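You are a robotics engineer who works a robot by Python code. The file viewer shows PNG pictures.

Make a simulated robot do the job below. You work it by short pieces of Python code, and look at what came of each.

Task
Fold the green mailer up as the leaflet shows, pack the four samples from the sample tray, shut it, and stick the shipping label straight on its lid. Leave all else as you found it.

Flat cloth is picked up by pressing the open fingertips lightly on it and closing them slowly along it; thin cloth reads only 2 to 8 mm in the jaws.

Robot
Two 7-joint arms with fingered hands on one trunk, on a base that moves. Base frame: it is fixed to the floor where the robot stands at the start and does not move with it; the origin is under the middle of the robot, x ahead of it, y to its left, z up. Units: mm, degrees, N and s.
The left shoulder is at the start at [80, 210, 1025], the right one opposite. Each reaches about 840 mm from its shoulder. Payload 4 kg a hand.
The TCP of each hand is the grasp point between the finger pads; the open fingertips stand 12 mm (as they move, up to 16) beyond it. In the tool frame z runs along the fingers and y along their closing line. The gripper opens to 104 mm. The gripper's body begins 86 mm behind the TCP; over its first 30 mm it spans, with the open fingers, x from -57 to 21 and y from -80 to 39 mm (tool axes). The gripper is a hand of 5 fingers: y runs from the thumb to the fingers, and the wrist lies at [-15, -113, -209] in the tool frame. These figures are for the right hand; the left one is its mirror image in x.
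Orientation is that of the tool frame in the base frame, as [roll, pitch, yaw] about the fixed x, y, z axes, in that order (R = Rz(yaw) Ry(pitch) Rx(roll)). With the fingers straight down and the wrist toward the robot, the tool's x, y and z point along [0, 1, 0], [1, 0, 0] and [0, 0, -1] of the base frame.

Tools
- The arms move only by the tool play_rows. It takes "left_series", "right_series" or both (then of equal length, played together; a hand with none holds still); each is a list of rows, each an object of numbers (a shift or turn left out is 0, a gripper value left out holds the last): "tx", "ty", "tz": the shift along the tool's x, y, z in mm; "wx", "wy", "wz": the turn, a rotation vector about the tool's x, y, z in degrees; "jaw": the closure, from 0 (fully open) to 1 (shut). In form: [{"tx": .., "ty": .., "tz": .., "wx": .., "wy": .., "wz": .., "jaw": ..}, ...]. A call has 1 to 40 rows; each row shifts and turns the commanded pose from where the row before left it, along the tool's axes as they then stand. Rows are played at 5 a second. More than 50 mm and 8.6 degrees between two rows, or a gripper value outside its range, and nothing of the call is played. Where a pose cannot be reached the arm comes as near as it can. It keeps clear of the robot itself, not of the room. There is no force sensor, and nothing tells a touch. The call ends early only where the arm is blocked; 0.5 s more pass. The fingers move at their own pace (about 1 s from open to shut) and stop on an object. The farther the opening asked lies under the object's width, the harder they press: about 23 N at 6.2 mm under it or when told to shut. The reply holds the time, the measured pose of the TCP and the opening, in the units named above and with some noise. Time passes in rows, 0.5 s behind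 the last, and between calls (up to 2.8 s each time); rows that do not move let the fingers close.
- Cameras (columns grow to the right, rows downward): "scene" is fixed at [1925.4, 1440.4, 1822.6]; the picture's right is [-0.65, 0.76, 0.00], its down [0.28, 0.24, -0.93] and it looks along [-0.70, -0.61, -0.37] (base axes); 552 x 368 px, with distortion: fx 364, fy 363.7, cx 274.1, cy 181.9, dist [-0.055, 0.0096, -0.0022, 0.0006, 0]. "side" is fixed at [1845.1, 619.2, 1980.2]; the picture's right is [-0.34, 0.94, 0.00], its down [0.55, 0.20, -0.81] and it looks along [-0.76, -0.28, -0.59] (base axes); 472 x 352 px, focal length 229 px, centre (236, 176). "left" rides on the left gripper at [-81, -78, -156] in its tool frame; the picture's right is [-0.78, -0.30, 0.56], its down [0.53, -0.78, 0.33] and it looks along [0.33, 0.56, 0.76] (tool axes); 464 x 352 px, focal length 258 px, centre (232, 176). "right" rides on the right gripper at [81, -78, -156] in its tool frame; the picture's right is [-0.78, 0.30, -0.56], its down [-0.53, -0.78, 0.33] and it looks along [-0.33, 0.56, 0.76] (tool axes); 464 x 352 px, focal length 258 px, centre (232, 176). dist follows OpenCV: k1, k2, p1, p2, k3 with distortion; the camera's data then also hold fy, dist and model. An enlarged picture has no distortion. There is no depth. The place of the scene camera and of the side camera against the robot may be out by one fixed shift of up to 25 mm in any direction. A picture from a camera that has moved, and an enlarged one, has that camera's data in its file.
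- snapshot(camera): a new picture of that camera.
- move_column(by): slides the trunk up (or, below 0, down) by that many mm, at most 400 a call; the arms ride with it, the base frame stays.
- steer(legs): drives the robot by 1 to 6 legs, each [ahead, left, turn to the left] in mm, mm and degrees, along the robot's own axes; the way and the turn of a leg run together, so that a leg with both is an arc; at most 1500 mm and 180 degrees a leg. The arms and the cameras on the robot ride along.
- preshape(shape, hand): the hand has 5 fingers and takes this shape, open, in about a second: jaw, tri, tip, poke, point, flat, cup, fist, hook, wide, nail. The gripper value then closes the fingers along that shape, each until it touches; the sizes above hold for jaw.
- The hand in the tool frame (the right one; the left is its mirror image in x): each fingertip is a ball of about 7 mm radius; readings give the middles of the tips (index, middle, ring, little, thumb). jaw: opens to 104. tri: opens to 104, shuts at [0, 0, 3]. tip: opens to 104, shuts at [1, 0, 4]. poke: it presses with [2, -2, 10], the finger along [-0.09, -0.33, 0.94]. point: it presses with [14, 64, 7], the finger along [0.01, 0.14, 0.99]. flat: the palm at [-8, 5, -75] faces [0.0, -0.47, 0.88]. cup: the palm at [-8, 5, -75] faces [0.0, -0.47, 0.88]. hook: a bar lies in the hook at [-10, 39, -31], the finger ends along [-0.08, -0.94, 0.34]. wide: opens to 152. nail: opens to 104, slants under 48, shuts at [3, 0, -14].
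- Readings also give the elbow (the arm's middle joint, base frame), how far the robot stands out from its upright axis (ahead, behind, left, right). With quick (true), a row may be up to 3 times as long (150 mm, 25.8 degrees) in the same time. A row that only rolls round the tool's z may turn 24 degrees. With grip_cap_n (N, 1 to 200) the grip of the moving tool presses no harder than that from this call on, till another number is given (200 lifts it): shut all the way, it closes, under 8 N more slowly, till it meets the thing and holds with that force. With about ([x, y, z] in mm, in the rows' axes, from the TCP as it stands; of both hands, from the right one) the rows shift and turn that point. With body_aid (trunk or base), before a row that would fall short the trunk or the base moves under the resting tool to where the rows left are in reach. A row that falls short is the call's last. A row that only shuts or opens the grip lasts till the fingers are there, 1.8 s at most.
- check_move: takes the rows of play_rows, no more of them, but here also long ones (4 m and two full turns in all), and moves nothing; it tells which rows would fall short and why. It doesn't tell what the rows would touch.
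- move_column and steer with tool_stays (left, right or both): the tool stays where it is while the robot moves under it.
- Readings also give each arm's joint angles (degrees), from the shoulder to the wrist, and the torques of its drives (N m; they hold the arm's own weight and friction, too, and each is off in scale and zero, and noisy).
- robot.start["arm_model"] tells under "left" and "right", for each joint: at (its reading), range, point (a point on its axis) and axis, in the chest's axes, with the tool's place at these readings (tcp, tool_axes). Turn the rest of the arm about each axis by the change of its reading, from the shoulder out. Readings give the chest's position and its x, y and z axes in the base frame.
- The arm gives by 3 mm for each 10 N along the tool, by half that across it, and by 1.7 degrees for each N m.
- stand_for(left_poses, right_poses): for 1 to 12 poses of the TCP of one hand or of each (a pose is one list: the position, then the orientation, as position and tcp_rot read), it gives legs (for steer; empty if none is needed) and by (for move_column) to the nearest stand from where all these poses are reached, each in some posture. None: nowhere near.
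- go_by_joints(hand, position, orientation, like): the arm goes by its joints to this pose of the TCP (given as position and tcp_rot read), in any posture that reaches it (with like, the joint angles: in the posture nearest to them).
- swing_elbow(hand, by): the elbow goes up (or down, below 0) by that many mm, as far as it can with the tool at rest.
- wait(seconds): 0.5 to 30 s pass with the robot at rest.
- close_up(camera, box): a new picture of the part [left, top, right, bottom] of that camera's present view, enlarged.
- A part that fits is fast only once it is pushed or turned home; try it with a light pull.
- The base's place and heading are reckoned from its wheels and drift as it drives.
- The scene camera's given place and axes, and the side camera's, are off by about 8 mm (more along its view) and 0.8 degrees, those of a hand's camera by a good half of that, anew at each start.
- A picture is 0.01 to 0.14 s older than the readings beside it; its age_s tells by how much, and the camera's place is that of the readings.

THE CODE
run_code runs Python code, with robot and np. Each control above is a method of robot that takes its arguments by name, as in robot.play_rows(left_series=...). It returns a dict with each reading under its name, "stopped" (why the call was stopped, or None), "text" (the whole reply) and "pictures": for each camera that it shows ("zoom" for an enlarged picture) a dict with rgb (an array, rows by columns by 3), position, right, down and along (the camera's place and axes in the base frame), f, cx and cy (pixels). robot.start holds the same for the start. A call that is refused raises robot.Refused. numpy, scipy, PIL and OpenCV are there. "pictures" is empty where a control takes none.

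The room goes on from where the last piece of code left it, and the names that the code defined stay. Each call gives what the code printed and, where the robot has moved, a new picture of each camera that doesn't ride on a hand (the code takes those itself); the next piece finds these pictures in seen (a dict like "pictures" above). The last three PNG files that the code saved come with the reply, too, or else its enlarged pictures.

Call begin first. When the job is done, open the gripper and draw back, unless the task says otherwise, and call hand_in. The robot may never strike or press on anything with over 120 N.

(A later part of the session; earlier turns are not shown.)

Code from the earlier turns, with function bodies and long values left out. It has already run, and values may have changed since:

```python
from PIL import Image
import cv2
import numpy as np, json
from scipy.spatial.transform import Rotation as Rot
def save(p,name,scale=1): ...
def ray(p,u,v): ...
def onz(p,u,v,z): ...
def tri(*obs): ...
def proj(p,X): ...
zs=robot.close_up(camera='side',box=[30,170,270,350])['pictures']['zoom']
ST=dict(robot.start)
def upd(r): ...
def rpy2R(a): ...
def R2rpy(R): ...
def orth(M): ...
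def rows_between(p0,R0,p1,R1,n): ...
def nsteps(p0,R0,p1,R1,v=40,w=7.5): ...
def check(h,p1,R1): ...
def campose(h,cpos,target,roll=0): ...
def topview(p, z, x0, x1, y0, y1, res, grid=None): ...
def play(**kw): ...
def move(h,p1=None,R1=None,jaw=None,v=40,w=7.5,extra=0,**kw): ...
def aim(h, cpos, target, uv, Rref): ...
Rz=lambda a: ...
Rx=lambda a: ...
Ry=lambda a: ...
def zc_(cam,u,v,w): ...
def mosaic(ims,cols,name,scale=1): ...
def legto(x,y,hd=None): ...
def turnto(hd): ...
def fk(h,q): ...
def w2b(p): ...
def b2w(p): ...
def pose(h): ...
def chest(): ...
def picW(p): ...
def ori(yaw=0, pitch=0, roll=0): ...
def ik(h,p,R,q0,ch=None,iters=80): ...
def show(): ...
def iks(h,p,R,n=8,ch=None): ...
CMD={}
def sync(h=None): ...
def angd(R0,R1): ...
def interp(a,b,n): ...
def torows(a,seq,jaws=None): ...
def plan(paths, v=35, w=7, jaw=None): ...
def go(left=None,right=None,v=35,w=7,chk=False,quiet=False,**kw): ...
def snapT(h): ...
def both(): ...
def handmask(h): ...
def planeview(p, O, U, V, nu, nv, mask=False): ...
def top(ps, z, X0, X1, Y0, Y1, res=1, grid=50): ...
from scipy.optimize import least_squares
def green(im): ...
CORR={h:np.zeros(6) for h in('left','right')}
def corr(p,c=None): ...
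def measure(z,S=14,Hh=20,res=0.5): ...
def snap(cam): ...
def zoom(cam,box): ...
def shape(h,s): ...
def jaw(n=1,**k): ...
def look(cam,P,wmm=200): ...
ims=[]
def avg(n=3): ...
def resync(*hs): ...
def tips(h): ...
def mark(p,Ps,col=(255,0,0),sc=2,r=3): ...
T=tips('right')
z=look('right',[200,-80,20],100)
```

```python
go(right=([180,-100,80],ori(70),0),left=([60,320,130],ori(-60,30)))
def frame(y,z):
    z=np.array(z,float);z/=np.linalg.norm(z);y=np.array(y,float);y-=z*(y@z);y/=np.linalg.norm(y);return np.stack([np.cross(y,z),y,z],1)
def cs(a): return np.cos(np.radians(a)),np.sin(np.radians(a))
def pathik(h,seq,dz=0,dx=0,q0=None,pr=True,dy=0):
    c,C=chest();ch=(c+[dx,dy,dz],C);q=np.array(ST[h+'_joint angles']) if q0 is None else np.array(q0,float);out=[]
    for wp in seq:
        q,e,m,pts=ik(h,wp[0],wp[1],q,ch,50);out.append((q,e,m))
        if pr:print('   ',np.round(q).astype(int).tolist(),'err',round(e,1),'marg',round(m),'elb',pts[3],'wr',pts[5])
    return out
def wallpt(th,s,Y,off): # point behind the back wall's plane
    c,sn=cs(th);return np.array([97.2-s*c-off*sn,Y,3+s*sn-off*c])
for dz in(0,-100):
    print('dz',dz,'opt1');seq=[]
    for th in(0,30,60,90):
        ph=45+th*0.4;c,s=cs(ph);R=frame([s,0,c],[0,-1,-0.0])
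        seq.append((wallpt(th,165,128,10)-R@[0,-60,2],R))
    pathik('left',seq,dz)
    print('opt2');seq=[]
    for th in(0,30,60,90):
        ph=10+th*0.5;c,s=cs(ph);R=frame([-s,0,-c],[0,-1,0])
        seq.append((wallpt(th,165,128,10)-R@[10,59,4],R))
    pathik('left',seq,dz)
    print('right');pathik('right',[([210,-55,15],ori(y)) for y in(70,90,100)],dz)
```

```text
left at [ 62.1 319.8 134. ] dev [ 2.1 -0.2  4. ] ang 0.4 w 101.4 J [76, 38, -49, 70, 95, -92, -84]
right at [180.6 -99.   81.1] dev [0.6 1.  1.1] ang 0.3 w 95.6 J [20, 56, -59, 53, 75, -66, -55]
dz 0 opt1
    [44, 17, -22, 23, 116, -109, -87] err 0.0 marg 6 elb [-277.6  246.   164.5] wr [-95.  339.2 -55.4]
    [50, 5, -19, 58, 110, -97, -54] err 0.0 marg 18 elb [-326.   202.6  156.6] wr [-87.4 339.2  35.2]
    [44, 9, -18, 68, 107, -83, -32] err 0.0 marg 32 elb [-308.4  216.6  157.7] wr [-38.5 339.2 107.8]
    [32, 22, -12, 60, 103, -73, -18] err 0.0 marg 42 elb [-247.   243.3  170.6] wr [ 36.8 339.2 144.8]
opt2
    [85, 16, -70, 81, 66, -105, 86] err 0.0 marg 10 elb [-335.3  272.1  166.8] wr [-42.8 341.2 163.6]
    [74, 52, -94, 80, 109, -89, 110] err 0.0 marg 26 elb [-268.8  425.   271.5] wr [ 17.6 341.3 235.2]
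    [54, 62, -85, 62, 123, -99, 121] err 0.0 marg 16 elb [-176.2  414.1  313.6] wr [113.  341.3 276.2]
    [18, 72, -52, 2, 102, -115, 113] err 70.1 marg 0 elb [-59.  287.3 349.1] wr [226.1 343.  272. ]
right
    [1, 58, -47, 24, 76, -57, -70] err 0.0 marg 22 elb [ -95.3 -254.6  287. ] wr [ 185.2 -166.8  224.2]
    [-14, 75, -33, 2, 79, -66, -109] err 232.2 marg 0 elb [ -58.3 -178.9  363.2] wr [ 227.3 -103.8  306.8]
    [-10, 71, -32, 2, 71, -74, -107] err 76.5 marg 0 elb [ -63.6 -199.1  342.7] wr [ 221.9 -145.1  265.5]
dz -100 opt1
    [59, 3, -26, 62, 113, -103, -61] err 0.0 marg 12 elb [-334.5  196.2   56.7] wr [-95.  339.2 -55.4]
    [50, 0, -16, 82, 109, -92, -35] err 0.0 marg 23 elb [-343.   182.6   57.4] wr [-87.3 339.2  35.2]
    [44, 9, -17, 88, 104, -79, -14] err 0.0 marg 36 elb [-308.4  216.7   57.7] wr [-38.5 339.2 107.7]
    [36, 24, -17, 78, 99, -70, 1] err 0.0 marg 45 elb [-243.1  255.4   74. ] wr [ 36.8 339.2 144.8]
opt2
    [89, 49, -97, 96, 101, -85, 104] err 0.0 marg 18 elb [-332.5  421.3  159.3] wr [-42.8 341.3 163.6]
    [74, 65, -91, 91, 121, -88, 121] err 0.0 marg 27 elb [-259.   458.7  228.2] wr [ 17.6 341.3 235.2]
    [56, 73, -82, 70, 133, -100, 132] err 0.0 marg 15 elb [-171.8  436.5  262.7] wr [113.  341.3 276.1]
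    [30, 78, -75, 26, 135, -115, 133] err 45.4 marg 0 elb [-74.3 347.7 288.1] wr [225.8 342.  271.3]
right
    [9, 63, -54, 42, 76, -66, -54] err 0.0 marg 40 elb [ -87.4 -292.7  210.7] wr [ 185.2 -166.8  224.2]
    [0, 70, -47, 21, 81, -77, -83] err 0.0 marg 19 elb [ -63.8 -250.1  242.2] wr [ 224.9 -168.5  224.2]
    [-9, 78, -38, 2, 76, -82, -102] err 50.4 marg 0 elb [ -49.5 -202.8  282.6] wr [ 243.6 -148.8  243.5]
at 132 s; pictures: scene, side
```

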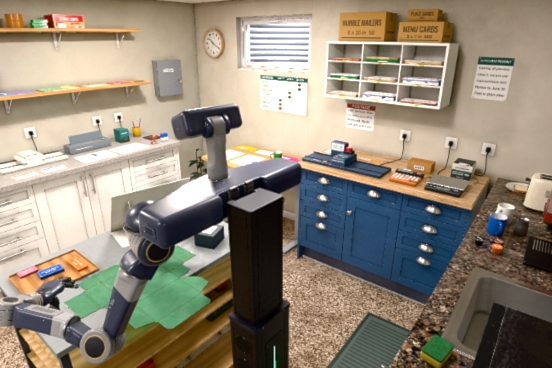

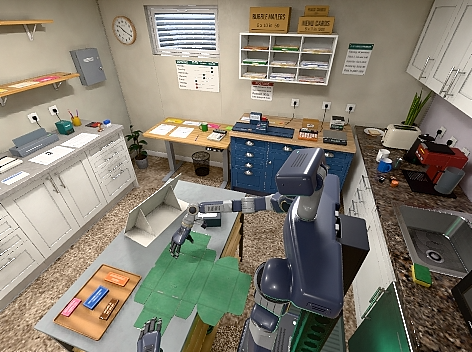

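```python
def column(by):
    upd(robot.move_column(by=float(by)));sync()
go(left=([60,330,230],ori(-60,30)),right=([180,-120,180],ori(75)))
column(-100);resync()
def lp(th,dY=0,off=10,s=175):
    ph=25+th*0.6;c,sn=cs(ph);ya=max(0,25-th*0.4)
    R=Rz(ya)@frame([sn,0,c],[0,-1,0])
    return (wallpt(th,s,126+dY,off)-R@[0,-60,5],R)
pathik('left',[lp(0,110,25),lp(0,0,25)]+[lp(t) for t in range(0,100,15)])
pre=lp(0,110,25)
go(left=[([-40,300,130],None),(pre[0]+[0,0,60],pre[1]),pre,lp(0,0,25)]+[lp(t) for t in range(0,100,15)],chk=True)
```

```text
left at [ 61.  329.  231.1] dev [ 1.  -1.   1.1] ang 0.4 w 101.4 J [76, 47, -45, 78, 100, -95, -70]
right at [ 180.  -119.9  178.9] dev [ 0.   0.1 -1.1] ang 0.4 w 95.6 J [23, 65, -56, 58, 80, -78, -54]
resync left [ 0.2 -0.6 -2.2] 0.1
resync right [-0.3  1.5 -1.3] 0.1
    [67, 5, -9, 56, 116, -115, -79] err 16.0 marg 0 elb [-324.4  200.1   54.8] wr [-176.6  426.4  -76.8]
    [36, -10, 4, 69, 121, -104, -89] err 0.0 marg 11 elb [-383.4  149.8   64.1] wr [-176.5  316.3  -76.7]
    [26, -12, 12, 73, 125, -101, -88] err 0.0 marg 14 elb [-395.9  155.4   66.2] wr [-176.5  316.3  -61.7]
    [22, -12, 14, 83, 123, -94, -70] err 0.0 marg 21 elb [-399.4  158.9   66.7] wr [-160.7  322.9  -14. ]
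    [20, -9, 15, 89, 119, -88, -52] err 0.0 marg 27 elb [-384.   167.2   62.2] wr [-132.4  329.    32.5]
    [17, -1, 16, 92, 112, -84, -35] err 0.0 marg 31 elb [-348.9  179.    56.2] wr [-92.4 334.6  75. ]
    [20, 9, 12, 89, 104, -83, -19] err 0.0 marg 32 elb [-300.   195.    55.6] wr [-42.2 339.5 110.5]
    [23, 16, 5, 85, 99, -79, -7] err 0.0 marg 36 elb [-264.3  212.9   61.1] wr [ -2.8 340.2 137.1]
    [25, 24, -2, 79, 94, -74, 2] err 0.0 marg 41 elb [-231.   232.5   71.8] wr [ 37.6 340.2 153.1]
every row is in reach
at 142 s; pictures: scene, side
```

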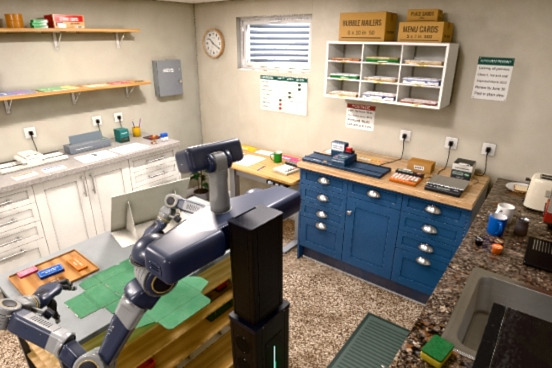

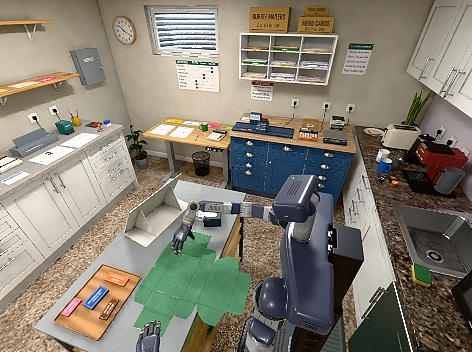

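```python
go(right=[([200,-115,60],ori(80),0),([200,-115,25],None)])
for z in(18,14,11):
    go(right=([200,-115,z],None),quiet=True);a=avg(1)['right'];print(z,a[0],ST['right_joint torques'],ST['right_fingertips'])
pre=lp(0,95,25)
go(left=[([-50,300,130],None),(pre[0]+[0,0,60],pre[1]),pre])
go(left=lp(0,0,25),v=20)
def shots(name='a.png',sc=1.5):
    global PL,PR
    PL,PR=snap('left'),snap('right');mosaic([PL,PR],2,name,sc)
shots()
```

```text
right at [ 199.4 -114.5   25.9] dev [-0.6  0.5  0.9] ang 0.1 w 95.6 J [16, 64, -56, 42, 82, -76, -68]
18 [ 199.5 -114.8   19.4] [0.67, 18.11, 3.2, 3.86, 0.23, 0.44, 0.03] [[6.1, 57.8, 3.2], [-11.5, 59.5, 4.3], [-27.8, 59.2, -0.2], [-43.3, 56.6, -19.2], [-1.2, -59.8, 0.8]]
14 [ 200.6 -113.3   17.7] [0.73, 15.84, 2.12, 2.91, -0.26, 0.48, 0.05] [[6.1, 57.8, 3.2], [-11.4, 59.2, 4.1], [-27.8, 59.2, -0.2], [-43.3, 56.6, -19.2], [-1.2, -59.8, 0.8]]
11 [ 200.8 -115.    17.6] [0.08, 14.77, 0.8, 1.94, -0.69, 0.69, 0.07] [[6.1, 57.8, 3.2], [-11.4, 59.2, 4.1], [-27.8, 59.2, -0.2], [-43.3, 56.6, -19.2], [-1.2, -59.8, 0.8]]
left at [-55.2 235.7  34.8] dev [ 1.7 -0.6  2.4] ang 0.4 w 101.4 J [92, 4, -38, 58, 119, -114, -81]
left at [-56.9 141.4  33.8] dev [0.1 0.1 1.4] ang 0.4 w 101.4 J [83, -12, -29, 69, 110, -112, -85]
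at 158 s; pictures: scene, side, a.png
```

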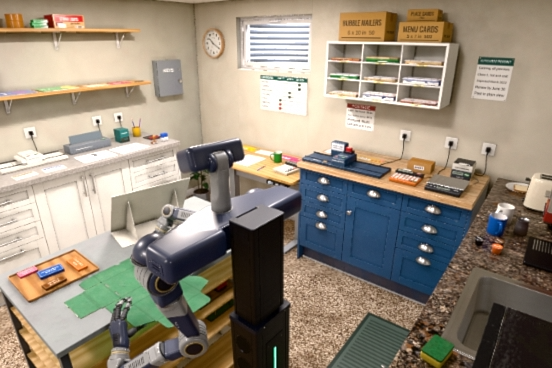

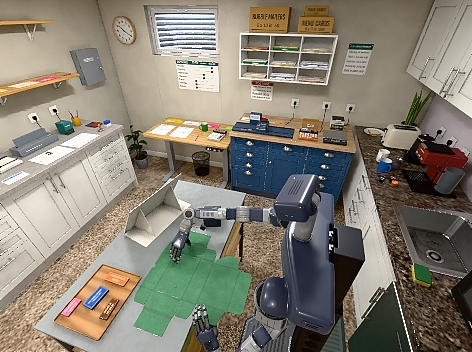

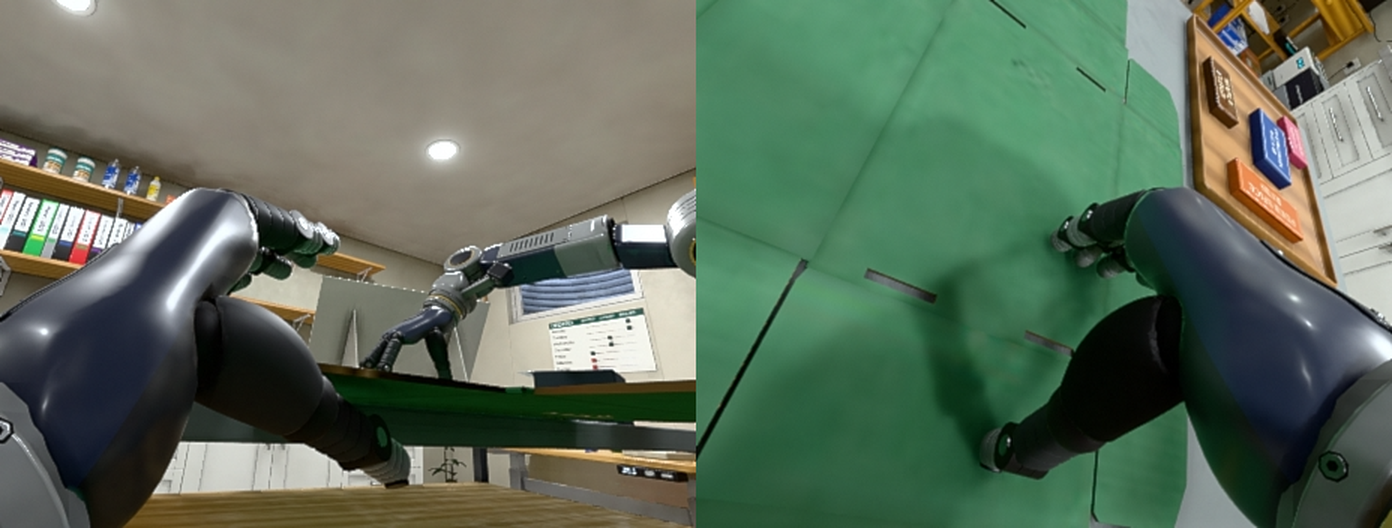

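```python
go(left=[lp(t) for t in range(0,36,5)],v=15,w=4)
print(ST['left_joint torques'],ST['left_fingertips'][4])
shots()
z=zc_('side',200,275,130);z2=zc_('scene',150,290,170);mosaic([z,z2],2,'b.png',1.4)
```

```text
left at [-10.9 139.6 137.2] dev [-0.5  0.5  0.3] ang 0.3 w 94.8 J [77, -8, -35, 90, 110, -93, -44]
[-1.64, 1.16, -0.4, 7.6, 1.37, 0.22, 0.05] [-0.1, -58.8, 0.5]
at 164 s; pictures: scene, side, a.png, b.png
```

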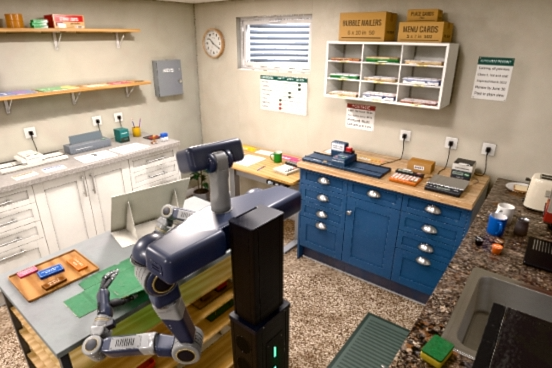

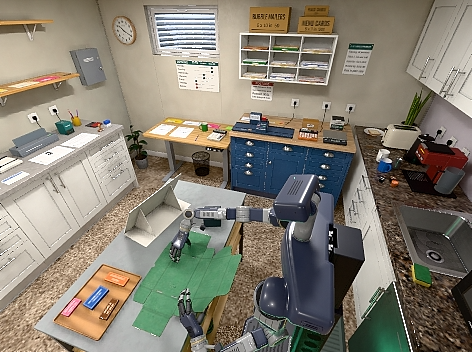

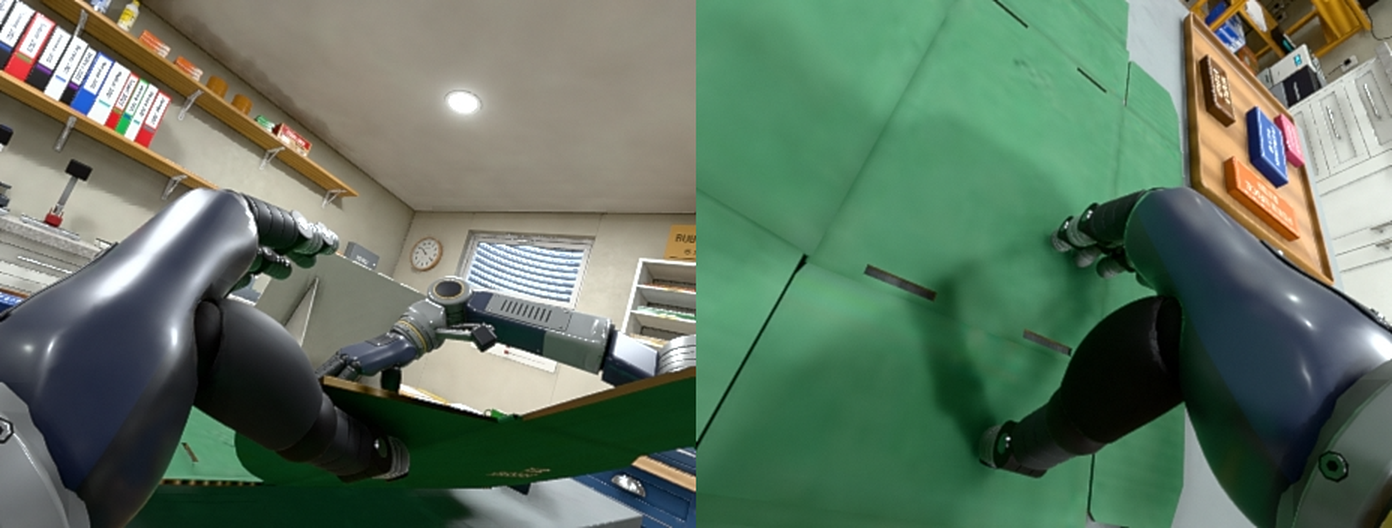

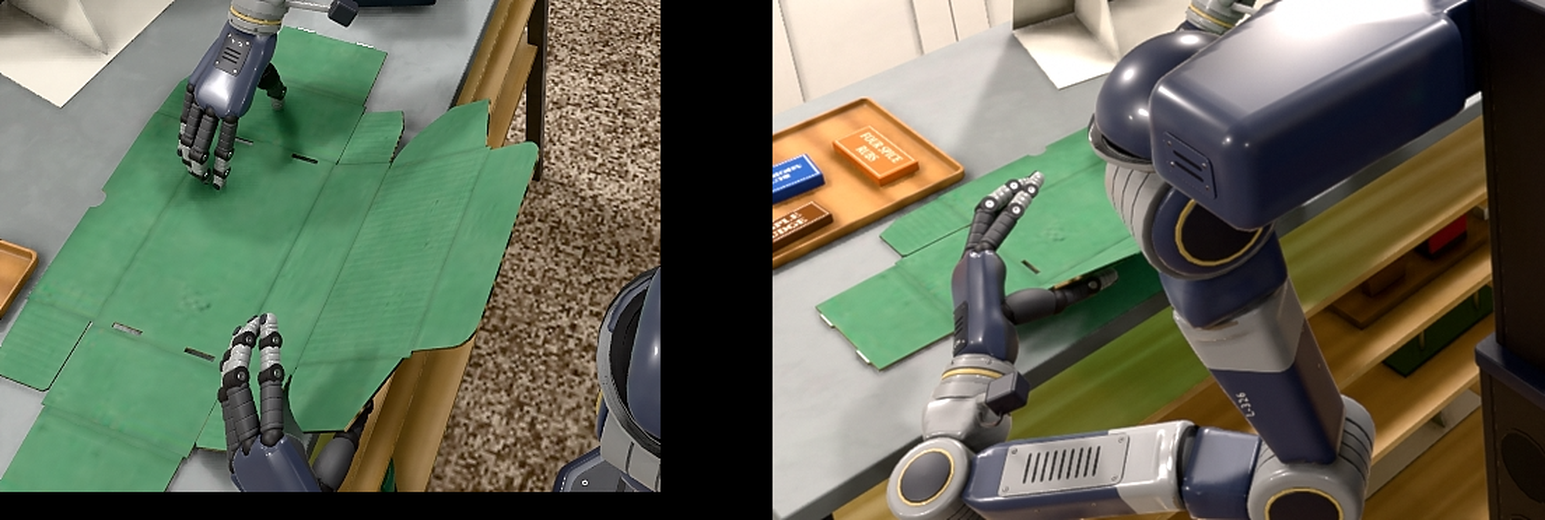

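```python
ZT=3.0
def mir(P,su=1,sv=1): return [(u*su,v*sv) for u,v in P]
ear=[(80,117.5),(80,188),(83,191),(137,191),(149,165),(153,117.5)]
dust=[(-157.2,111.5),(-160,125),(-172,143),(-195,163),(-220,179),(-276,179),(-300,111.5)]
# name: parent, hinge point, axis (positive folds up/in), polygon
PAN={'base':(None,None,None,[(76.2,119.7),(76.2,-119.7),(-76.2,-119.7),(-76.2,119.7)]),
'front':('base',(76.2,0),(0,-1),[(76.2,117.5),(154.8,117.5),(154.8,11),(144,0),(154.8,-11),(154.8,-117.5),(76.2,-117.5)]),
'back':('base',(-76.2,0),(0,1),[(-76.2,117.5),(-157.2,117.5),(-157.2,-117.5),(-76.2,-117.5)]),
'lid':('back',(-157.2,0),(0,1),[(-157.2,111.5),(-306,111.5),(-306,-111.5),(-157.2,-111.5)]),
'tuck':('lid',(-306,0),(0,1),[(-306,106),(-360,106),(-373,100),(-379,86),(-379,-86),(-373,-100),(-360,-106),(-306,-106)])}
for n,s in(('P',1),('M',-1)):
    PAN['ef'+n]=('front',(0,117.5*s),(s,0),mir(ear,1,s))
    PAN['eb'+n]=('back',(0,117.5*s),(s,0),mir(ear,-1,s))
    PAN['d'+n]=('lid',(0,111.5*s),(s,0),mir(dust,1,s))
    PAN['s'+n]=('base',(0,119.7*s),(s,0),mir([(78.3,119.7),(78.3,200.5),(-78.3,200.5),(-78.3,119.7)],1,s))
    PAN['r'+n]=('s'+n,(0,200.5*s),(s,0),mir([(75,200.5),(75,207),(-75,207),(-75,200.5)],1,s))
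    PAN['i'+n]=('r'+n,(0,207*s),(s,0),mir([(75,207),(71,283),(-71,283),(-75,207)],1,s))
BX=dict(x=173.4,y=0,z=0,yaw=0,pit=0,rol=0,**{k:0. for k in PAN if k!='base'})
def pT(name,B=None):
    B=B or BX
    if name=='base':
        T=np.eye(4);T[:3,:3]=Rz(B['yaw'])@Ry(B['pit'])@Rx(B['rol']);T[:3,3]=[B['x'],B['y'],ZT+B['z']];return T
    par,h,a,_=PAN[name];R=Rot.from_rotvec(np.radians(B[name])*np.array([a[0],a[1],0.])).as_matrix()
    T=np.eye(4);T[:3,:3]=R;h=np.array([h[0],h[1],0.]);T[:3,3]=h-R@h
    return pT(par,B)@T
def bp(name,u,v,w=0,B=None): return (pT(name,B)@np.array([u,v,w,1.]))[:3]
def over(p,B=None,sc=2,only=None,col=(255,0,255)):
    im=np.array(Image.fromarray(np.asarray(p['rgb']).astype(np.uint8)).resize((int(p['rgb'].shape[1]*sc),int(p['rgb'].shape[0]*sc)),Image.LANCZOS))
    for k,(_,_,_,poly) in PAN.items():
        if only and k not in only:continue
        T=pT(k,B);P=np.array([(u,v,0,1) for u,v in poly])@T.T
        P=P[:,:3];P=np.concatenate([np.linspace(P[i],P[(i+1)%len(P)],4,endpoint=False) for i in range(len(P))])
        ok=(P-p['position'])@p['along']>20;uv=proj(p,P)*sc
        for i in range(len(P)):
            j=(i+1)%len(P)
            if ok[i] and ok[j]:cv2.line(im,tuple(np.round((uv[i]-.5)*8).astype(int).tolist()),tuple(np.round((uv[j]-.5)*8).astype(int).tolist()),col,1,cv2.LINE_AA,3)
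    return im
# side camera from the flat blank picture
zsW=picW(zs);zsW['cam']='side';CORR['side']=np.zeros(6)
obs=[(bp('iP',-71,283),(258,325)),(bp('iP',71,283),(203,305)),(bp('iM',71,-283),(315,119)),(bp('iM',-71,-283),(356,129))]
def rs(c): 
    q=corr(zsW,c);return np.r_[np.concatenate([proj(q,P)[0]-uv for P,uv in obs]),c[:3]/40,c[3:]/2]
CORR['side']=least_squares(rs,np.zeros(6)).x;print(CORR['side'],rs(CORR['side']))
Image.fromarray(over(corr(zsW),sc=2.5)).save('a.png')
```

```text
[41.7 20.3 -4.9  0.4 -0.9 -1.5] [ 0.4  0.7 -0.1 -0.6 -0.1 -0.3 -0.3  0.2  1.   0.5 -0.1  0.2 -0.4 -0.7]
at 164 s; pictures: a.png
```

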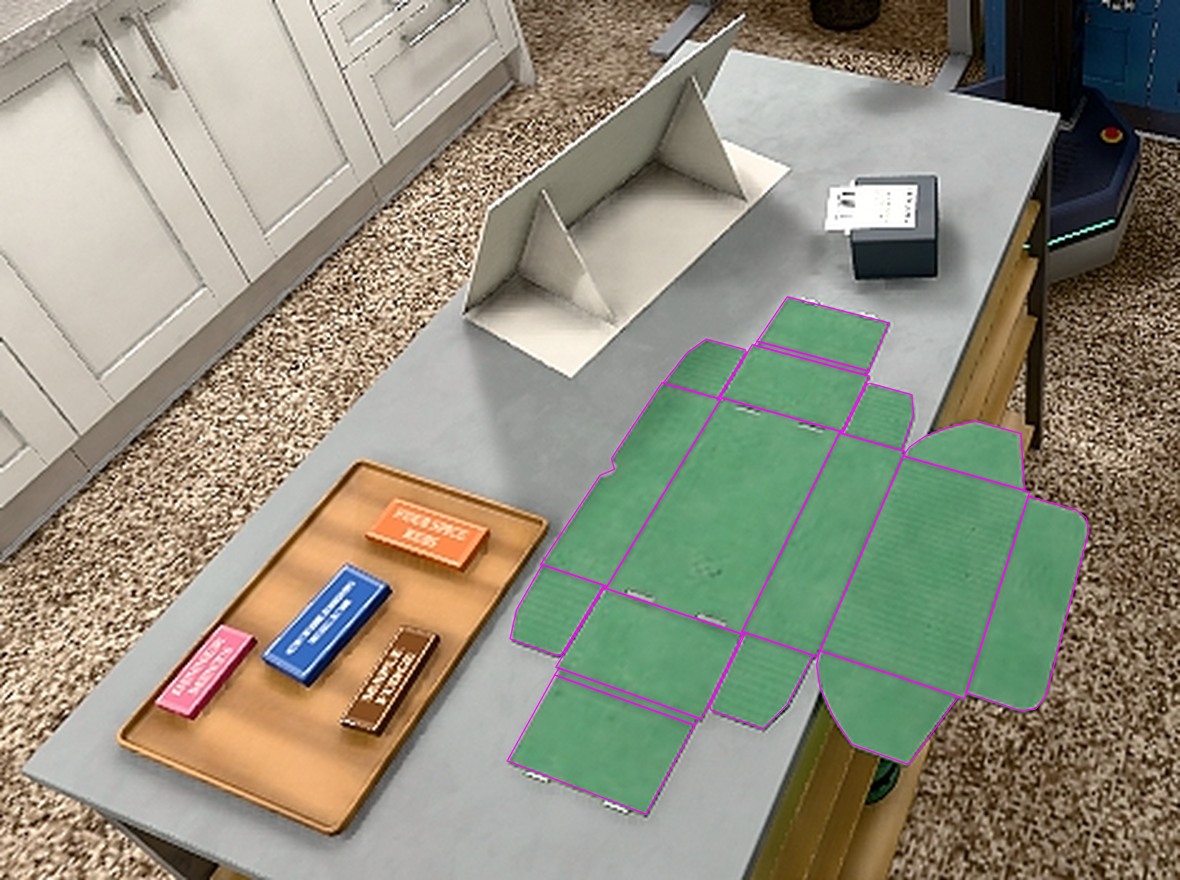

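```python
def fit(obs,free,sig=None,apply=True):
    # obs: (pic,scale,[(panel,u,v,px,py),...])
    sig=sig or {}
    def mk(x):
        B=dict(BX);B.update(zip(free,x));return B
    x0=np.array([BX[k] for k in free],float)
    def r(x):
        B=mk(x);o=[]
        for p,sc,L in obs:
            for n,u,v,a,b in L:
                P=bp(n,u,v,0,B);o.extend((proj(p,P)[0]-np.array([a,b])/sc)*((P-p['position'])@p['along'])/p['f'])
        return np.r_[o,(x-x0)/np.array([sig.get(k,100) for k in free])]
    s=least_squares(r,x0)
    print({k:round(float(v),1) for k,v in zip(free,s.x)},'res mm',s.fun[:-len(free)])
    if apply:BX.update(mk(s.x))
z=corr(z)
BX.update(back=25,lid=15)
fit([(z,1.4,[('tuck',-306,-106,500,148),('dM',-276,-179,489,100),('ebM',-137,-191,403,112),('tuck',-306,106,413,352),('dP',-276,179,340,430)])],['back','lid','dP'])
Image.fromarray(over(z)).save('a.png')
```

```text
{'back': 17.5, 'lid': 24.4, 'dP': 14.4} res mm [-8.5  0.4  3.7 -1.3  4.1  3.1  4.5 -3.2  9.1 -6.3]
at 164 s; pictures: a.png
```

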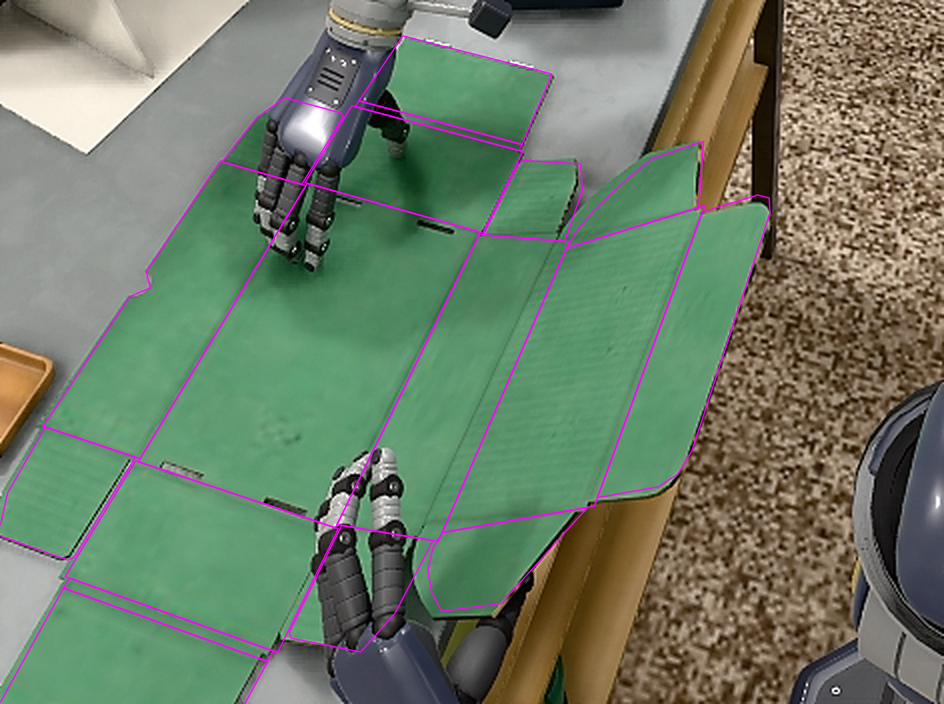

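```python
go(left=[lp(t) for t in range(40,91,5)],v=15,w=4)
print(ST['left_joint torques'],ST['left_fingertips'][4])
shots()
def side(P=None,wmm=750):
    return look('side',[BX['x'],BX['y'],80] if P is None else P,wmm)
ZS=side();save(ZS,'b.png',2)
```

```text
left at [145.8 132.8 191.5] dev [-0.3  1.8  2.1] ang 0.4 w 93.5 J [56, 30, -47, 79, 114, -60, -2]
[-1.13, 9.61, 2.93, 6.41, 0.98, 0.58, -0.06] [-1.2, -53.7, 1.9]
at 174 s; pictures: scene, side, a.png, b.png
```

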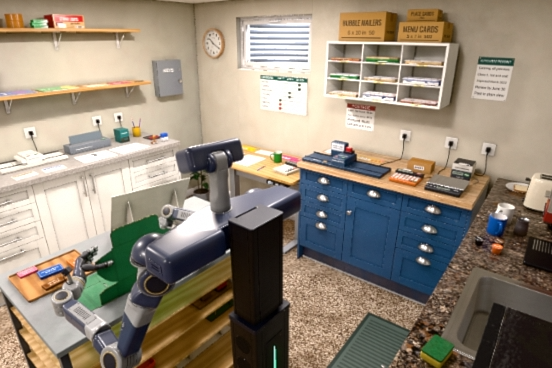

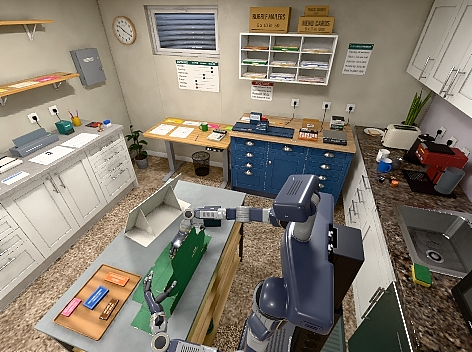

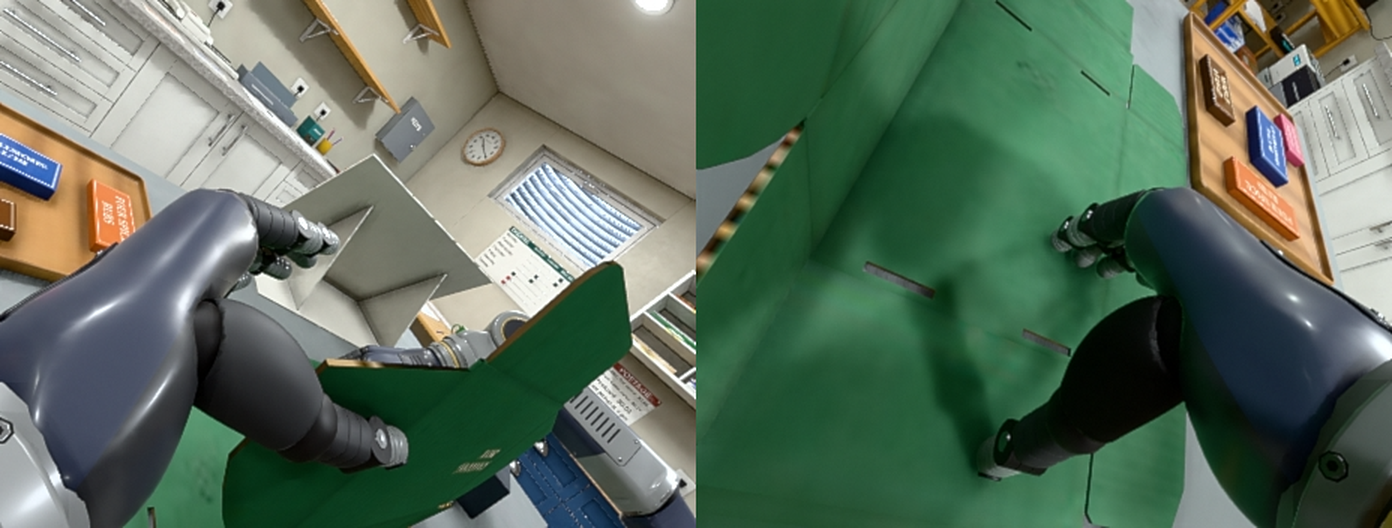

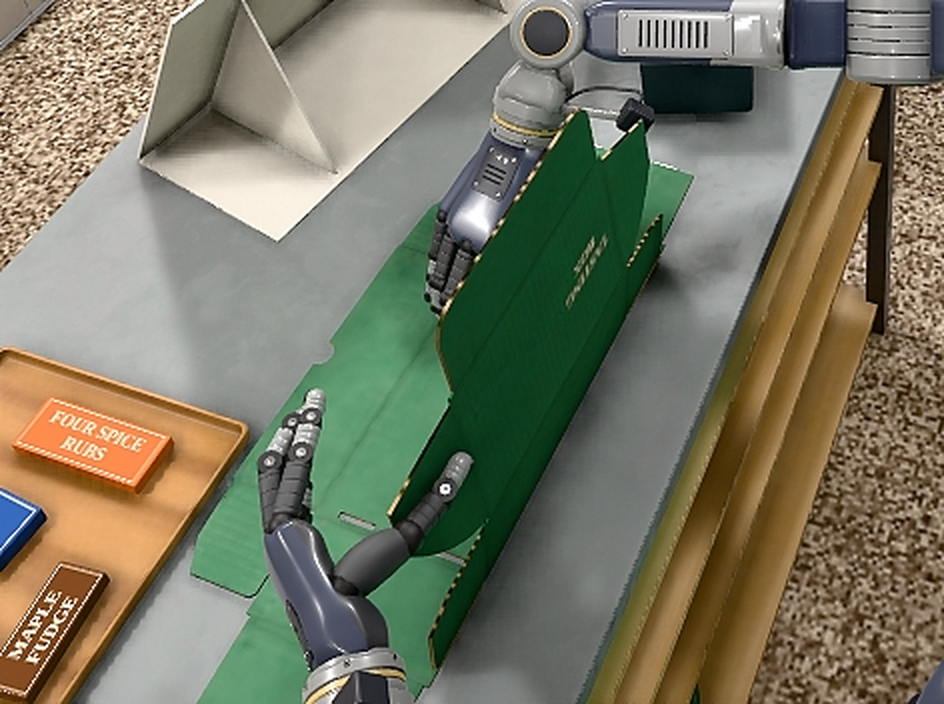

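```python
fit([(ZS,2,[('tuck',-306,-106,603,157),('dM',-276,-179,643,122),('ebM',-137,-191,662,213),('tuck',-306,106,452,393),('dP',-276,179,388,517),('ebP',-137,191,430,640),('iM',-71,-283,693,176),('efP',137,191,191,573)])],['back','lid','dP','x','y','yaw'])
go(left=[lp(t) for t in range(85,44,-5)],v=15,w=4)
shots();ZS=side();save(ZS,'b.png',2)
```

```text
{'back': 82.2, 'lid': 10.3, 'dP': 8.2, 'x': 176.9, 'y': 4.7, 'yaw': -2.2} res mm [-2.9  1.8  0.6 -2.6  0.5  1.9  2.  -0.2  1.8 -3.2 -0.5 -0.7  0.9  2.2
 -2.3  0.9]
left at [ 12.1 136.4 158.5] dev [-0.6 -0.3  1.9] ang 0.3 w 101.3 J [74, -2, -39, 92, 110, -85, -34]
at 183 s; pictures: scene, side, a.png, b.png
```

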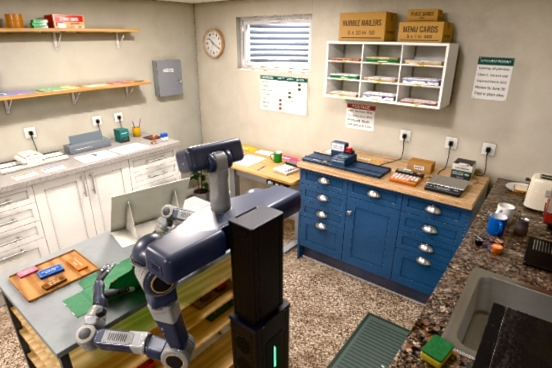

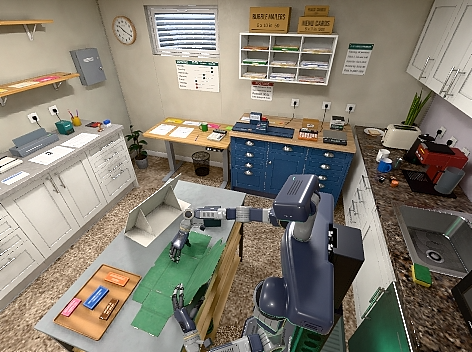

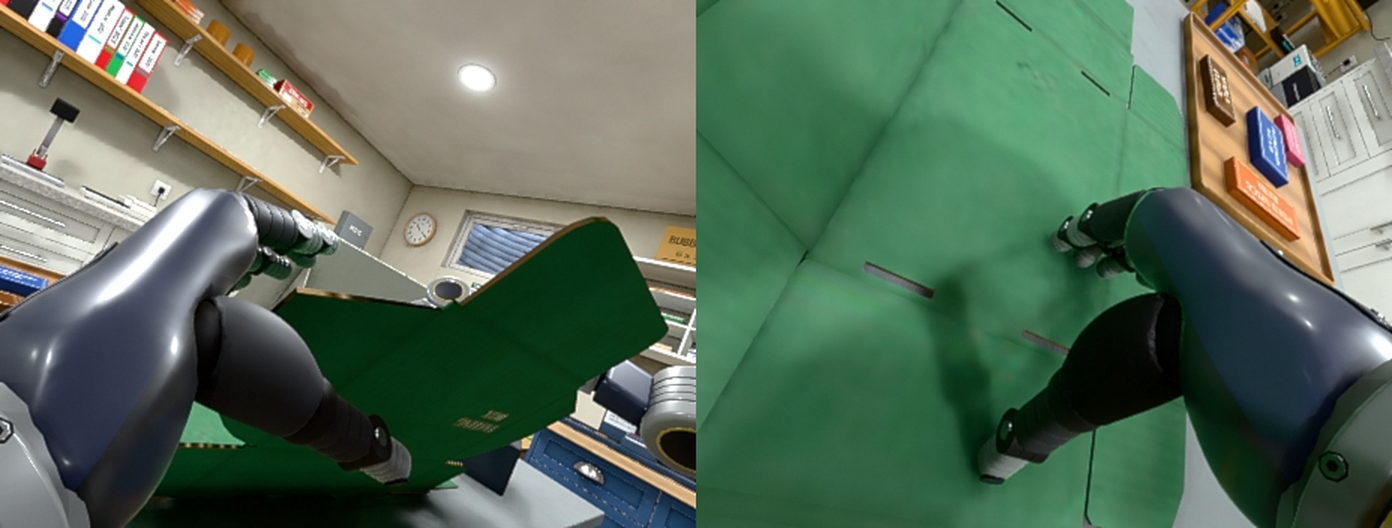

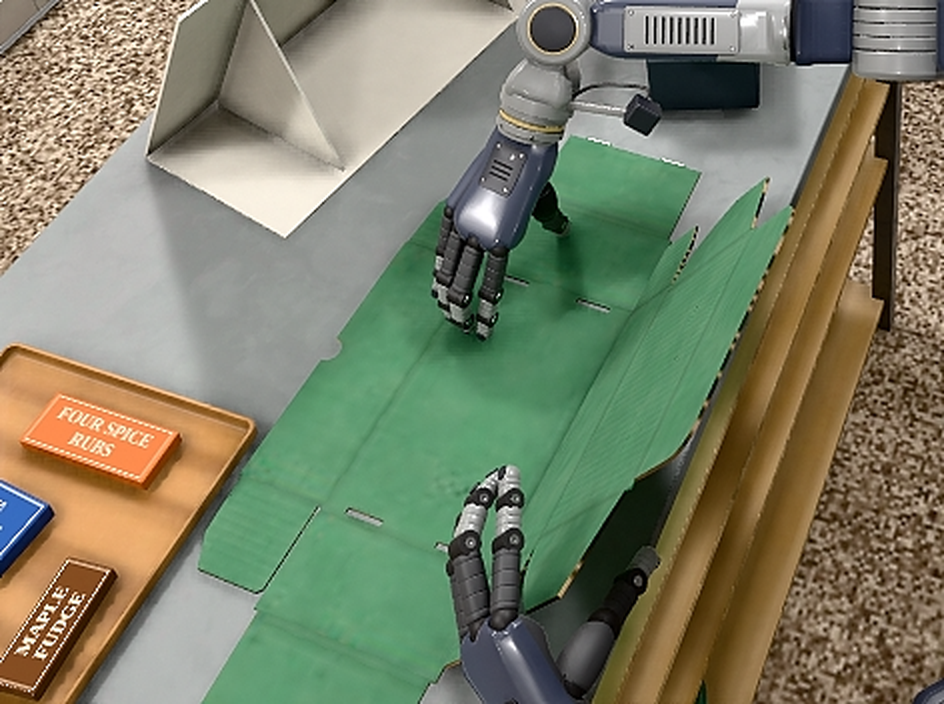

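```python
BX.update(back=55,lid=0)
fit([(ZS,2,[('dM',-276,-179,766,178),('ebM',-137,-191,696,227),('tuck',-306,106,632,487),('dP',-276,179,559,596),('iM',-71,-283,701,172),('iM',71,-283,571,138),('efP',137,191,198,569)]),
 (PL,1.5,[('dP',-276,179,298,288),('tuck',-306,106,455,302)])],['back','lid','dP','x','y','yaw'])
mosaic([over(ZS),over(PL)],2,'a.png',0.8)
```

```text
{'back': 56.8, 'lid': -1.8, 'dP': 0.9, 'x': 176.5, 'y': 5.0, 'yaw': -2.2} res mm [ 3.2 -0.9 -0.4 -0.5  1.6 -4.1  1.4 -0.1 -0.2  3.2 -0.1 -0.9 -1.9  1.
 -3.5 -0.6 -0.9 -0.1]
at 183 s; pictures: a.png
```

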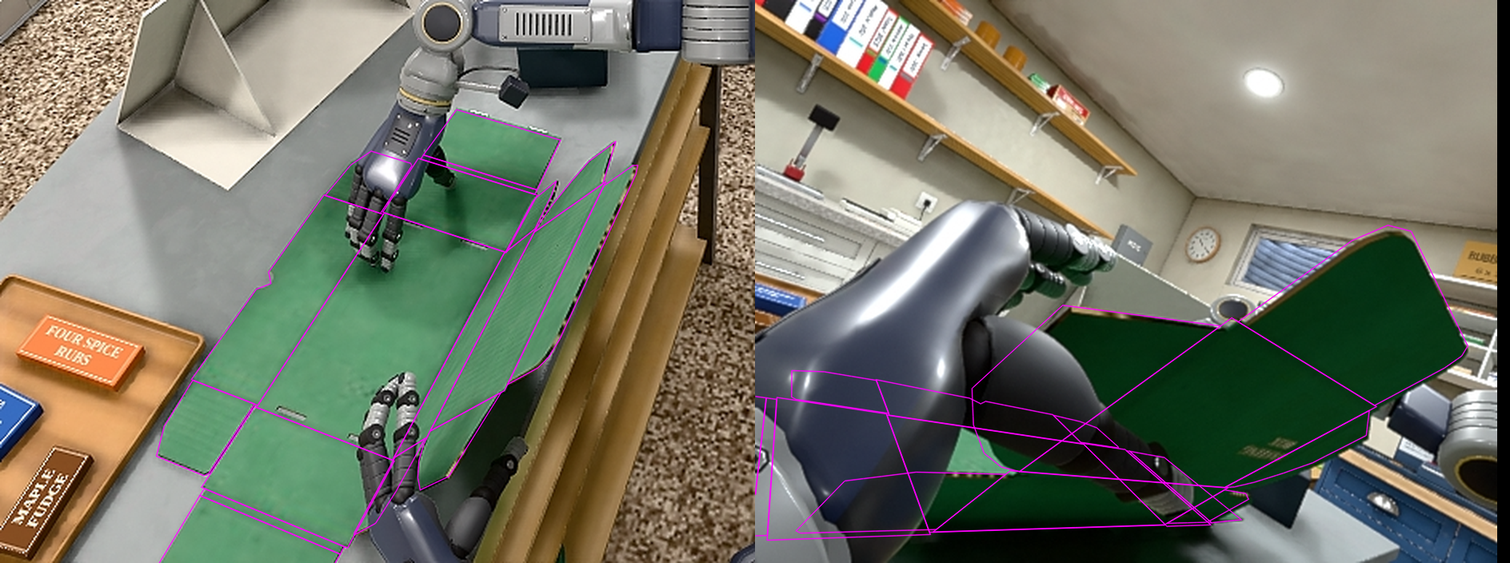

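```python
go(left=lp(45,110))
go(right=[([200,-115,35],None),([218,-150,35],ori(85)),([218,-150,22],None),([218,-150,9],None)],v=20)
RP=ori(-35,55)
def TIP(h,R,P,tip=(0,2,14)): return (np.array(P,float)-R@np.array(tip,float),R)
seq=[([-60,230,90],RP,1),([-60,0,80],RP)]
pathik('left',seq+[TIP('left',RP,bp('lid',-76.2-140,0,-3,dict(BX,back=t,lid=0))) for t in(57,90,115)])
go(left=seq,chk=True)
go(left=seq)
shots();ZS=side();save(ZS,'b.png',2)
```

```text
left at [ 12.  249.6 157.8] dev [-0.7  2.9  1.2] ang 0.3 w 101.3 J [80, 15, -38, 78, 120, -93, -32]
right at [ 219.5 -149.3   16.9] dev [1.5 0.7 7.9] ang 1.2 w 100.2 J [12, 69, -51, 25, 85, -79, -86]
    [35, -16, 26, 109, 99, -92, -86] err 0.0 marg 23 elb [-407.   128.    75.4] wr [-245.1  377.9  117.1]
    [22, -45, -17, 120, 96, -42, -113] err 0.0 marg 21 elb [-540.   121.6  159. ] wr [-245.1  147.9  107.1]
    [15, -25, -15, 122, 76, -35, -80] err 0.0 marg 25 elb [-468.9  162.8   94.8] wr [-173.8  166.2  152.3]
    [17, -5, -20, 114, 62, -34, -58] err 0.0 marg 33 elb [-374.8  185.4   61. ] wr [-98.1 163.3 176.5]
    [16, 6, -22, 102, 65, -30, -59] err 0.0 marg 45 elb [-316.6  201.    57.2] wr [-38.7 160.9 164.6]
every row is in reach
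left at [-58.6   0.7  79.2] dev [ 1.4  0.7 -0.8] ang 0.2 w 27.2 J [75, -61, -23, 120, 71, -87, -118]
at 194 s; pictures: scene, side, a.png, b.png
```

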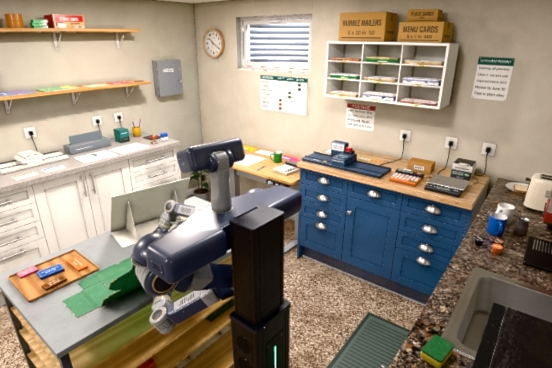

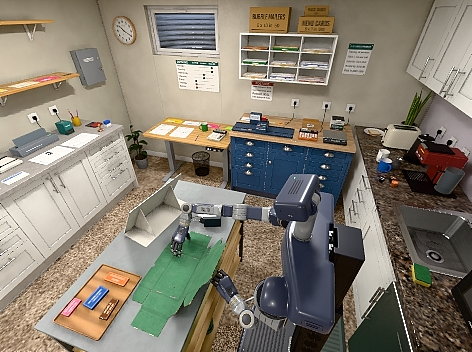

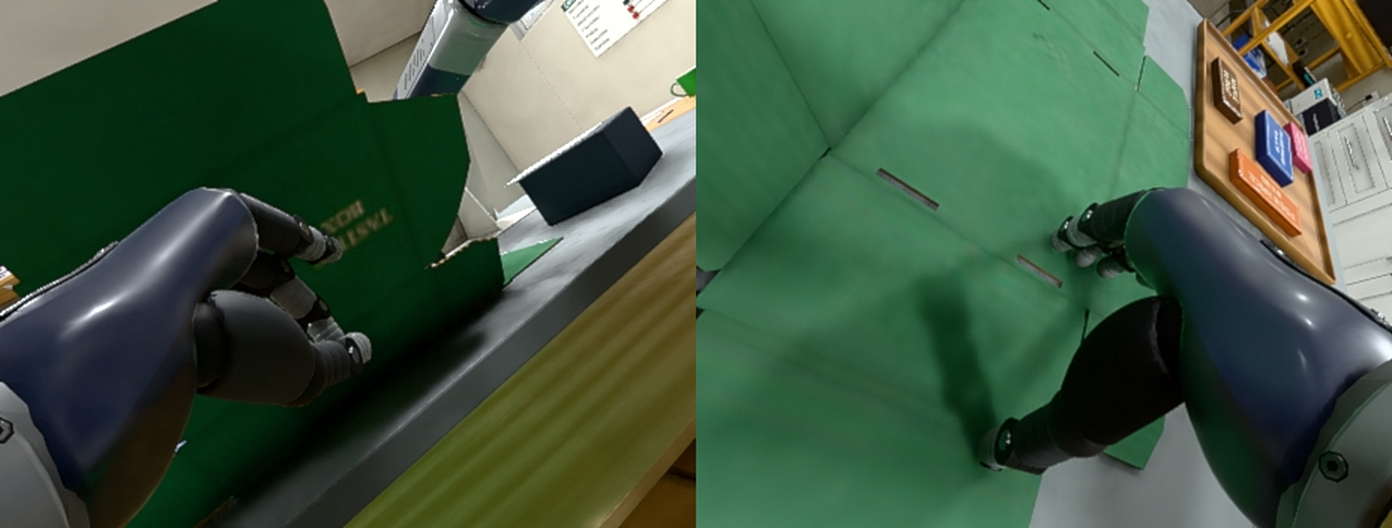

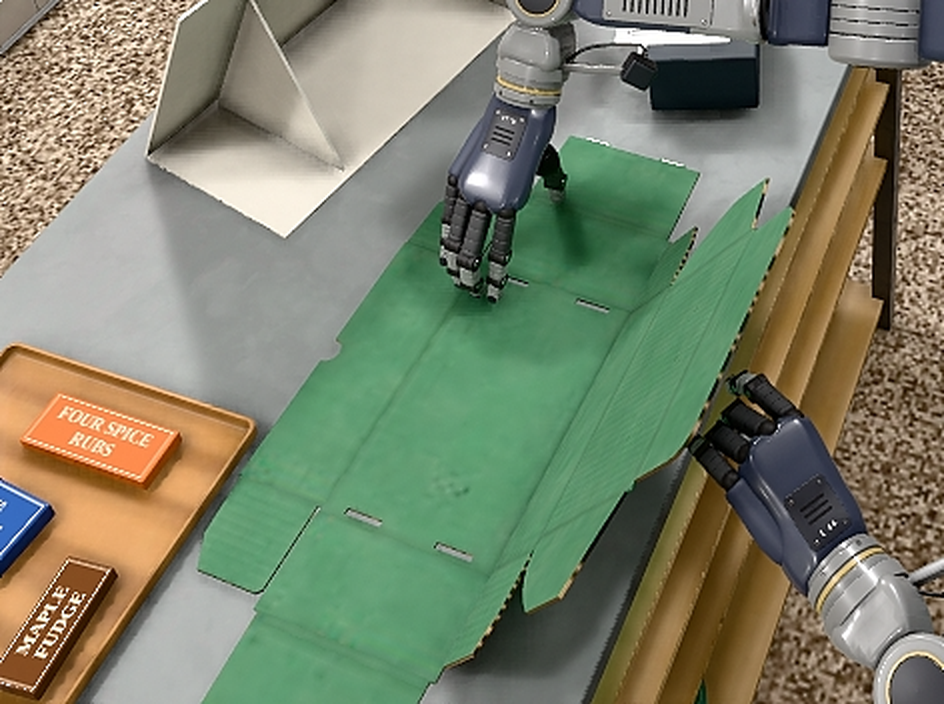

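```python
print(ST['left_shape'],ST['left_fingertips'])
jaw(2,left=1)
go(left=([-90,20,70],None))
jaw(2,left=0.6);jaw(2,left=0.9)
```

```text
jaw [[-6.2, 53.9, 4.2], [11.2, 3.1, 4.0], [27.4, 2.9, 0.4], [43.2, 42.8, -12.1], [0.3, -11.3, 3.1]]
left w 0.0 tips [[-3.0, 8.1, 4.1], [10.9, 2.7, 2.9], [28.8, 4.1, 0.1], [43.1, 5.2, -12.6], [0.6, 0.3, 1.3]]
left at [-89.3  21.   70.8] dev [0.7 1.  0.8] ang 0.3 w 0.0 J [73, -60, -14, 120, 77, -93, -119]
left w 41.2 tips [[-6.1, 27.8, 4.2], [11.1, 27.6, 3.6], [27.6, 28.3, 0.1], [42.8, 29.6, -13.5], [-0.2, -28.4, 2.9]]
left w 9.9 tips [[-5.4, 12.6, 3.6], [10.8, 11.2, 4.2], [27.5, 12.6, -0.3], [42.5, 15.0, -11.9], [0.2, -13.3, 2.5]]
at 202 s; pictures: scene, side
```

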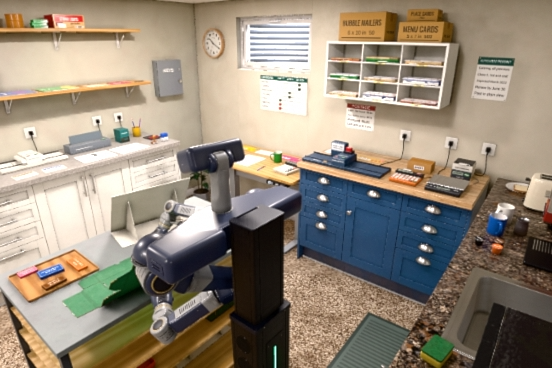

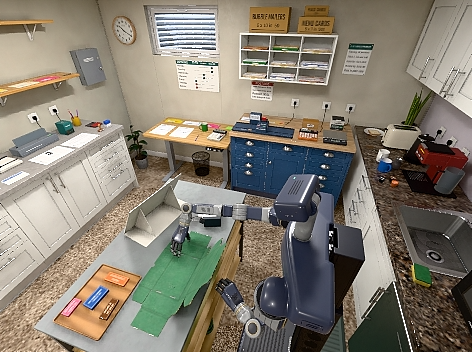

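```python
def pushback(t,s=135):
    B=dict(BX,back=t,lid=0);P=bp('lid',-76.2-s,-15,-3,B);d=pT('lid',B)[:3,2]
    lead=np.interp(t,[57,90,115],[50,30,27])
    return (P-d*lead,RP)
go(left=[pushback(t) for t in range(55,106,5)],v=15)
shots();ZS=side();save(ZS,'b.png',2)
```

```text
left at [105.1  -5.6 142. ] dev [0.5 1.6 0.5] ang 0.2 w 10.3 J [95, -42, -72, 110, 51, -64, -88]
at 211 s; pictures: scene, side, a.png, b.png
```

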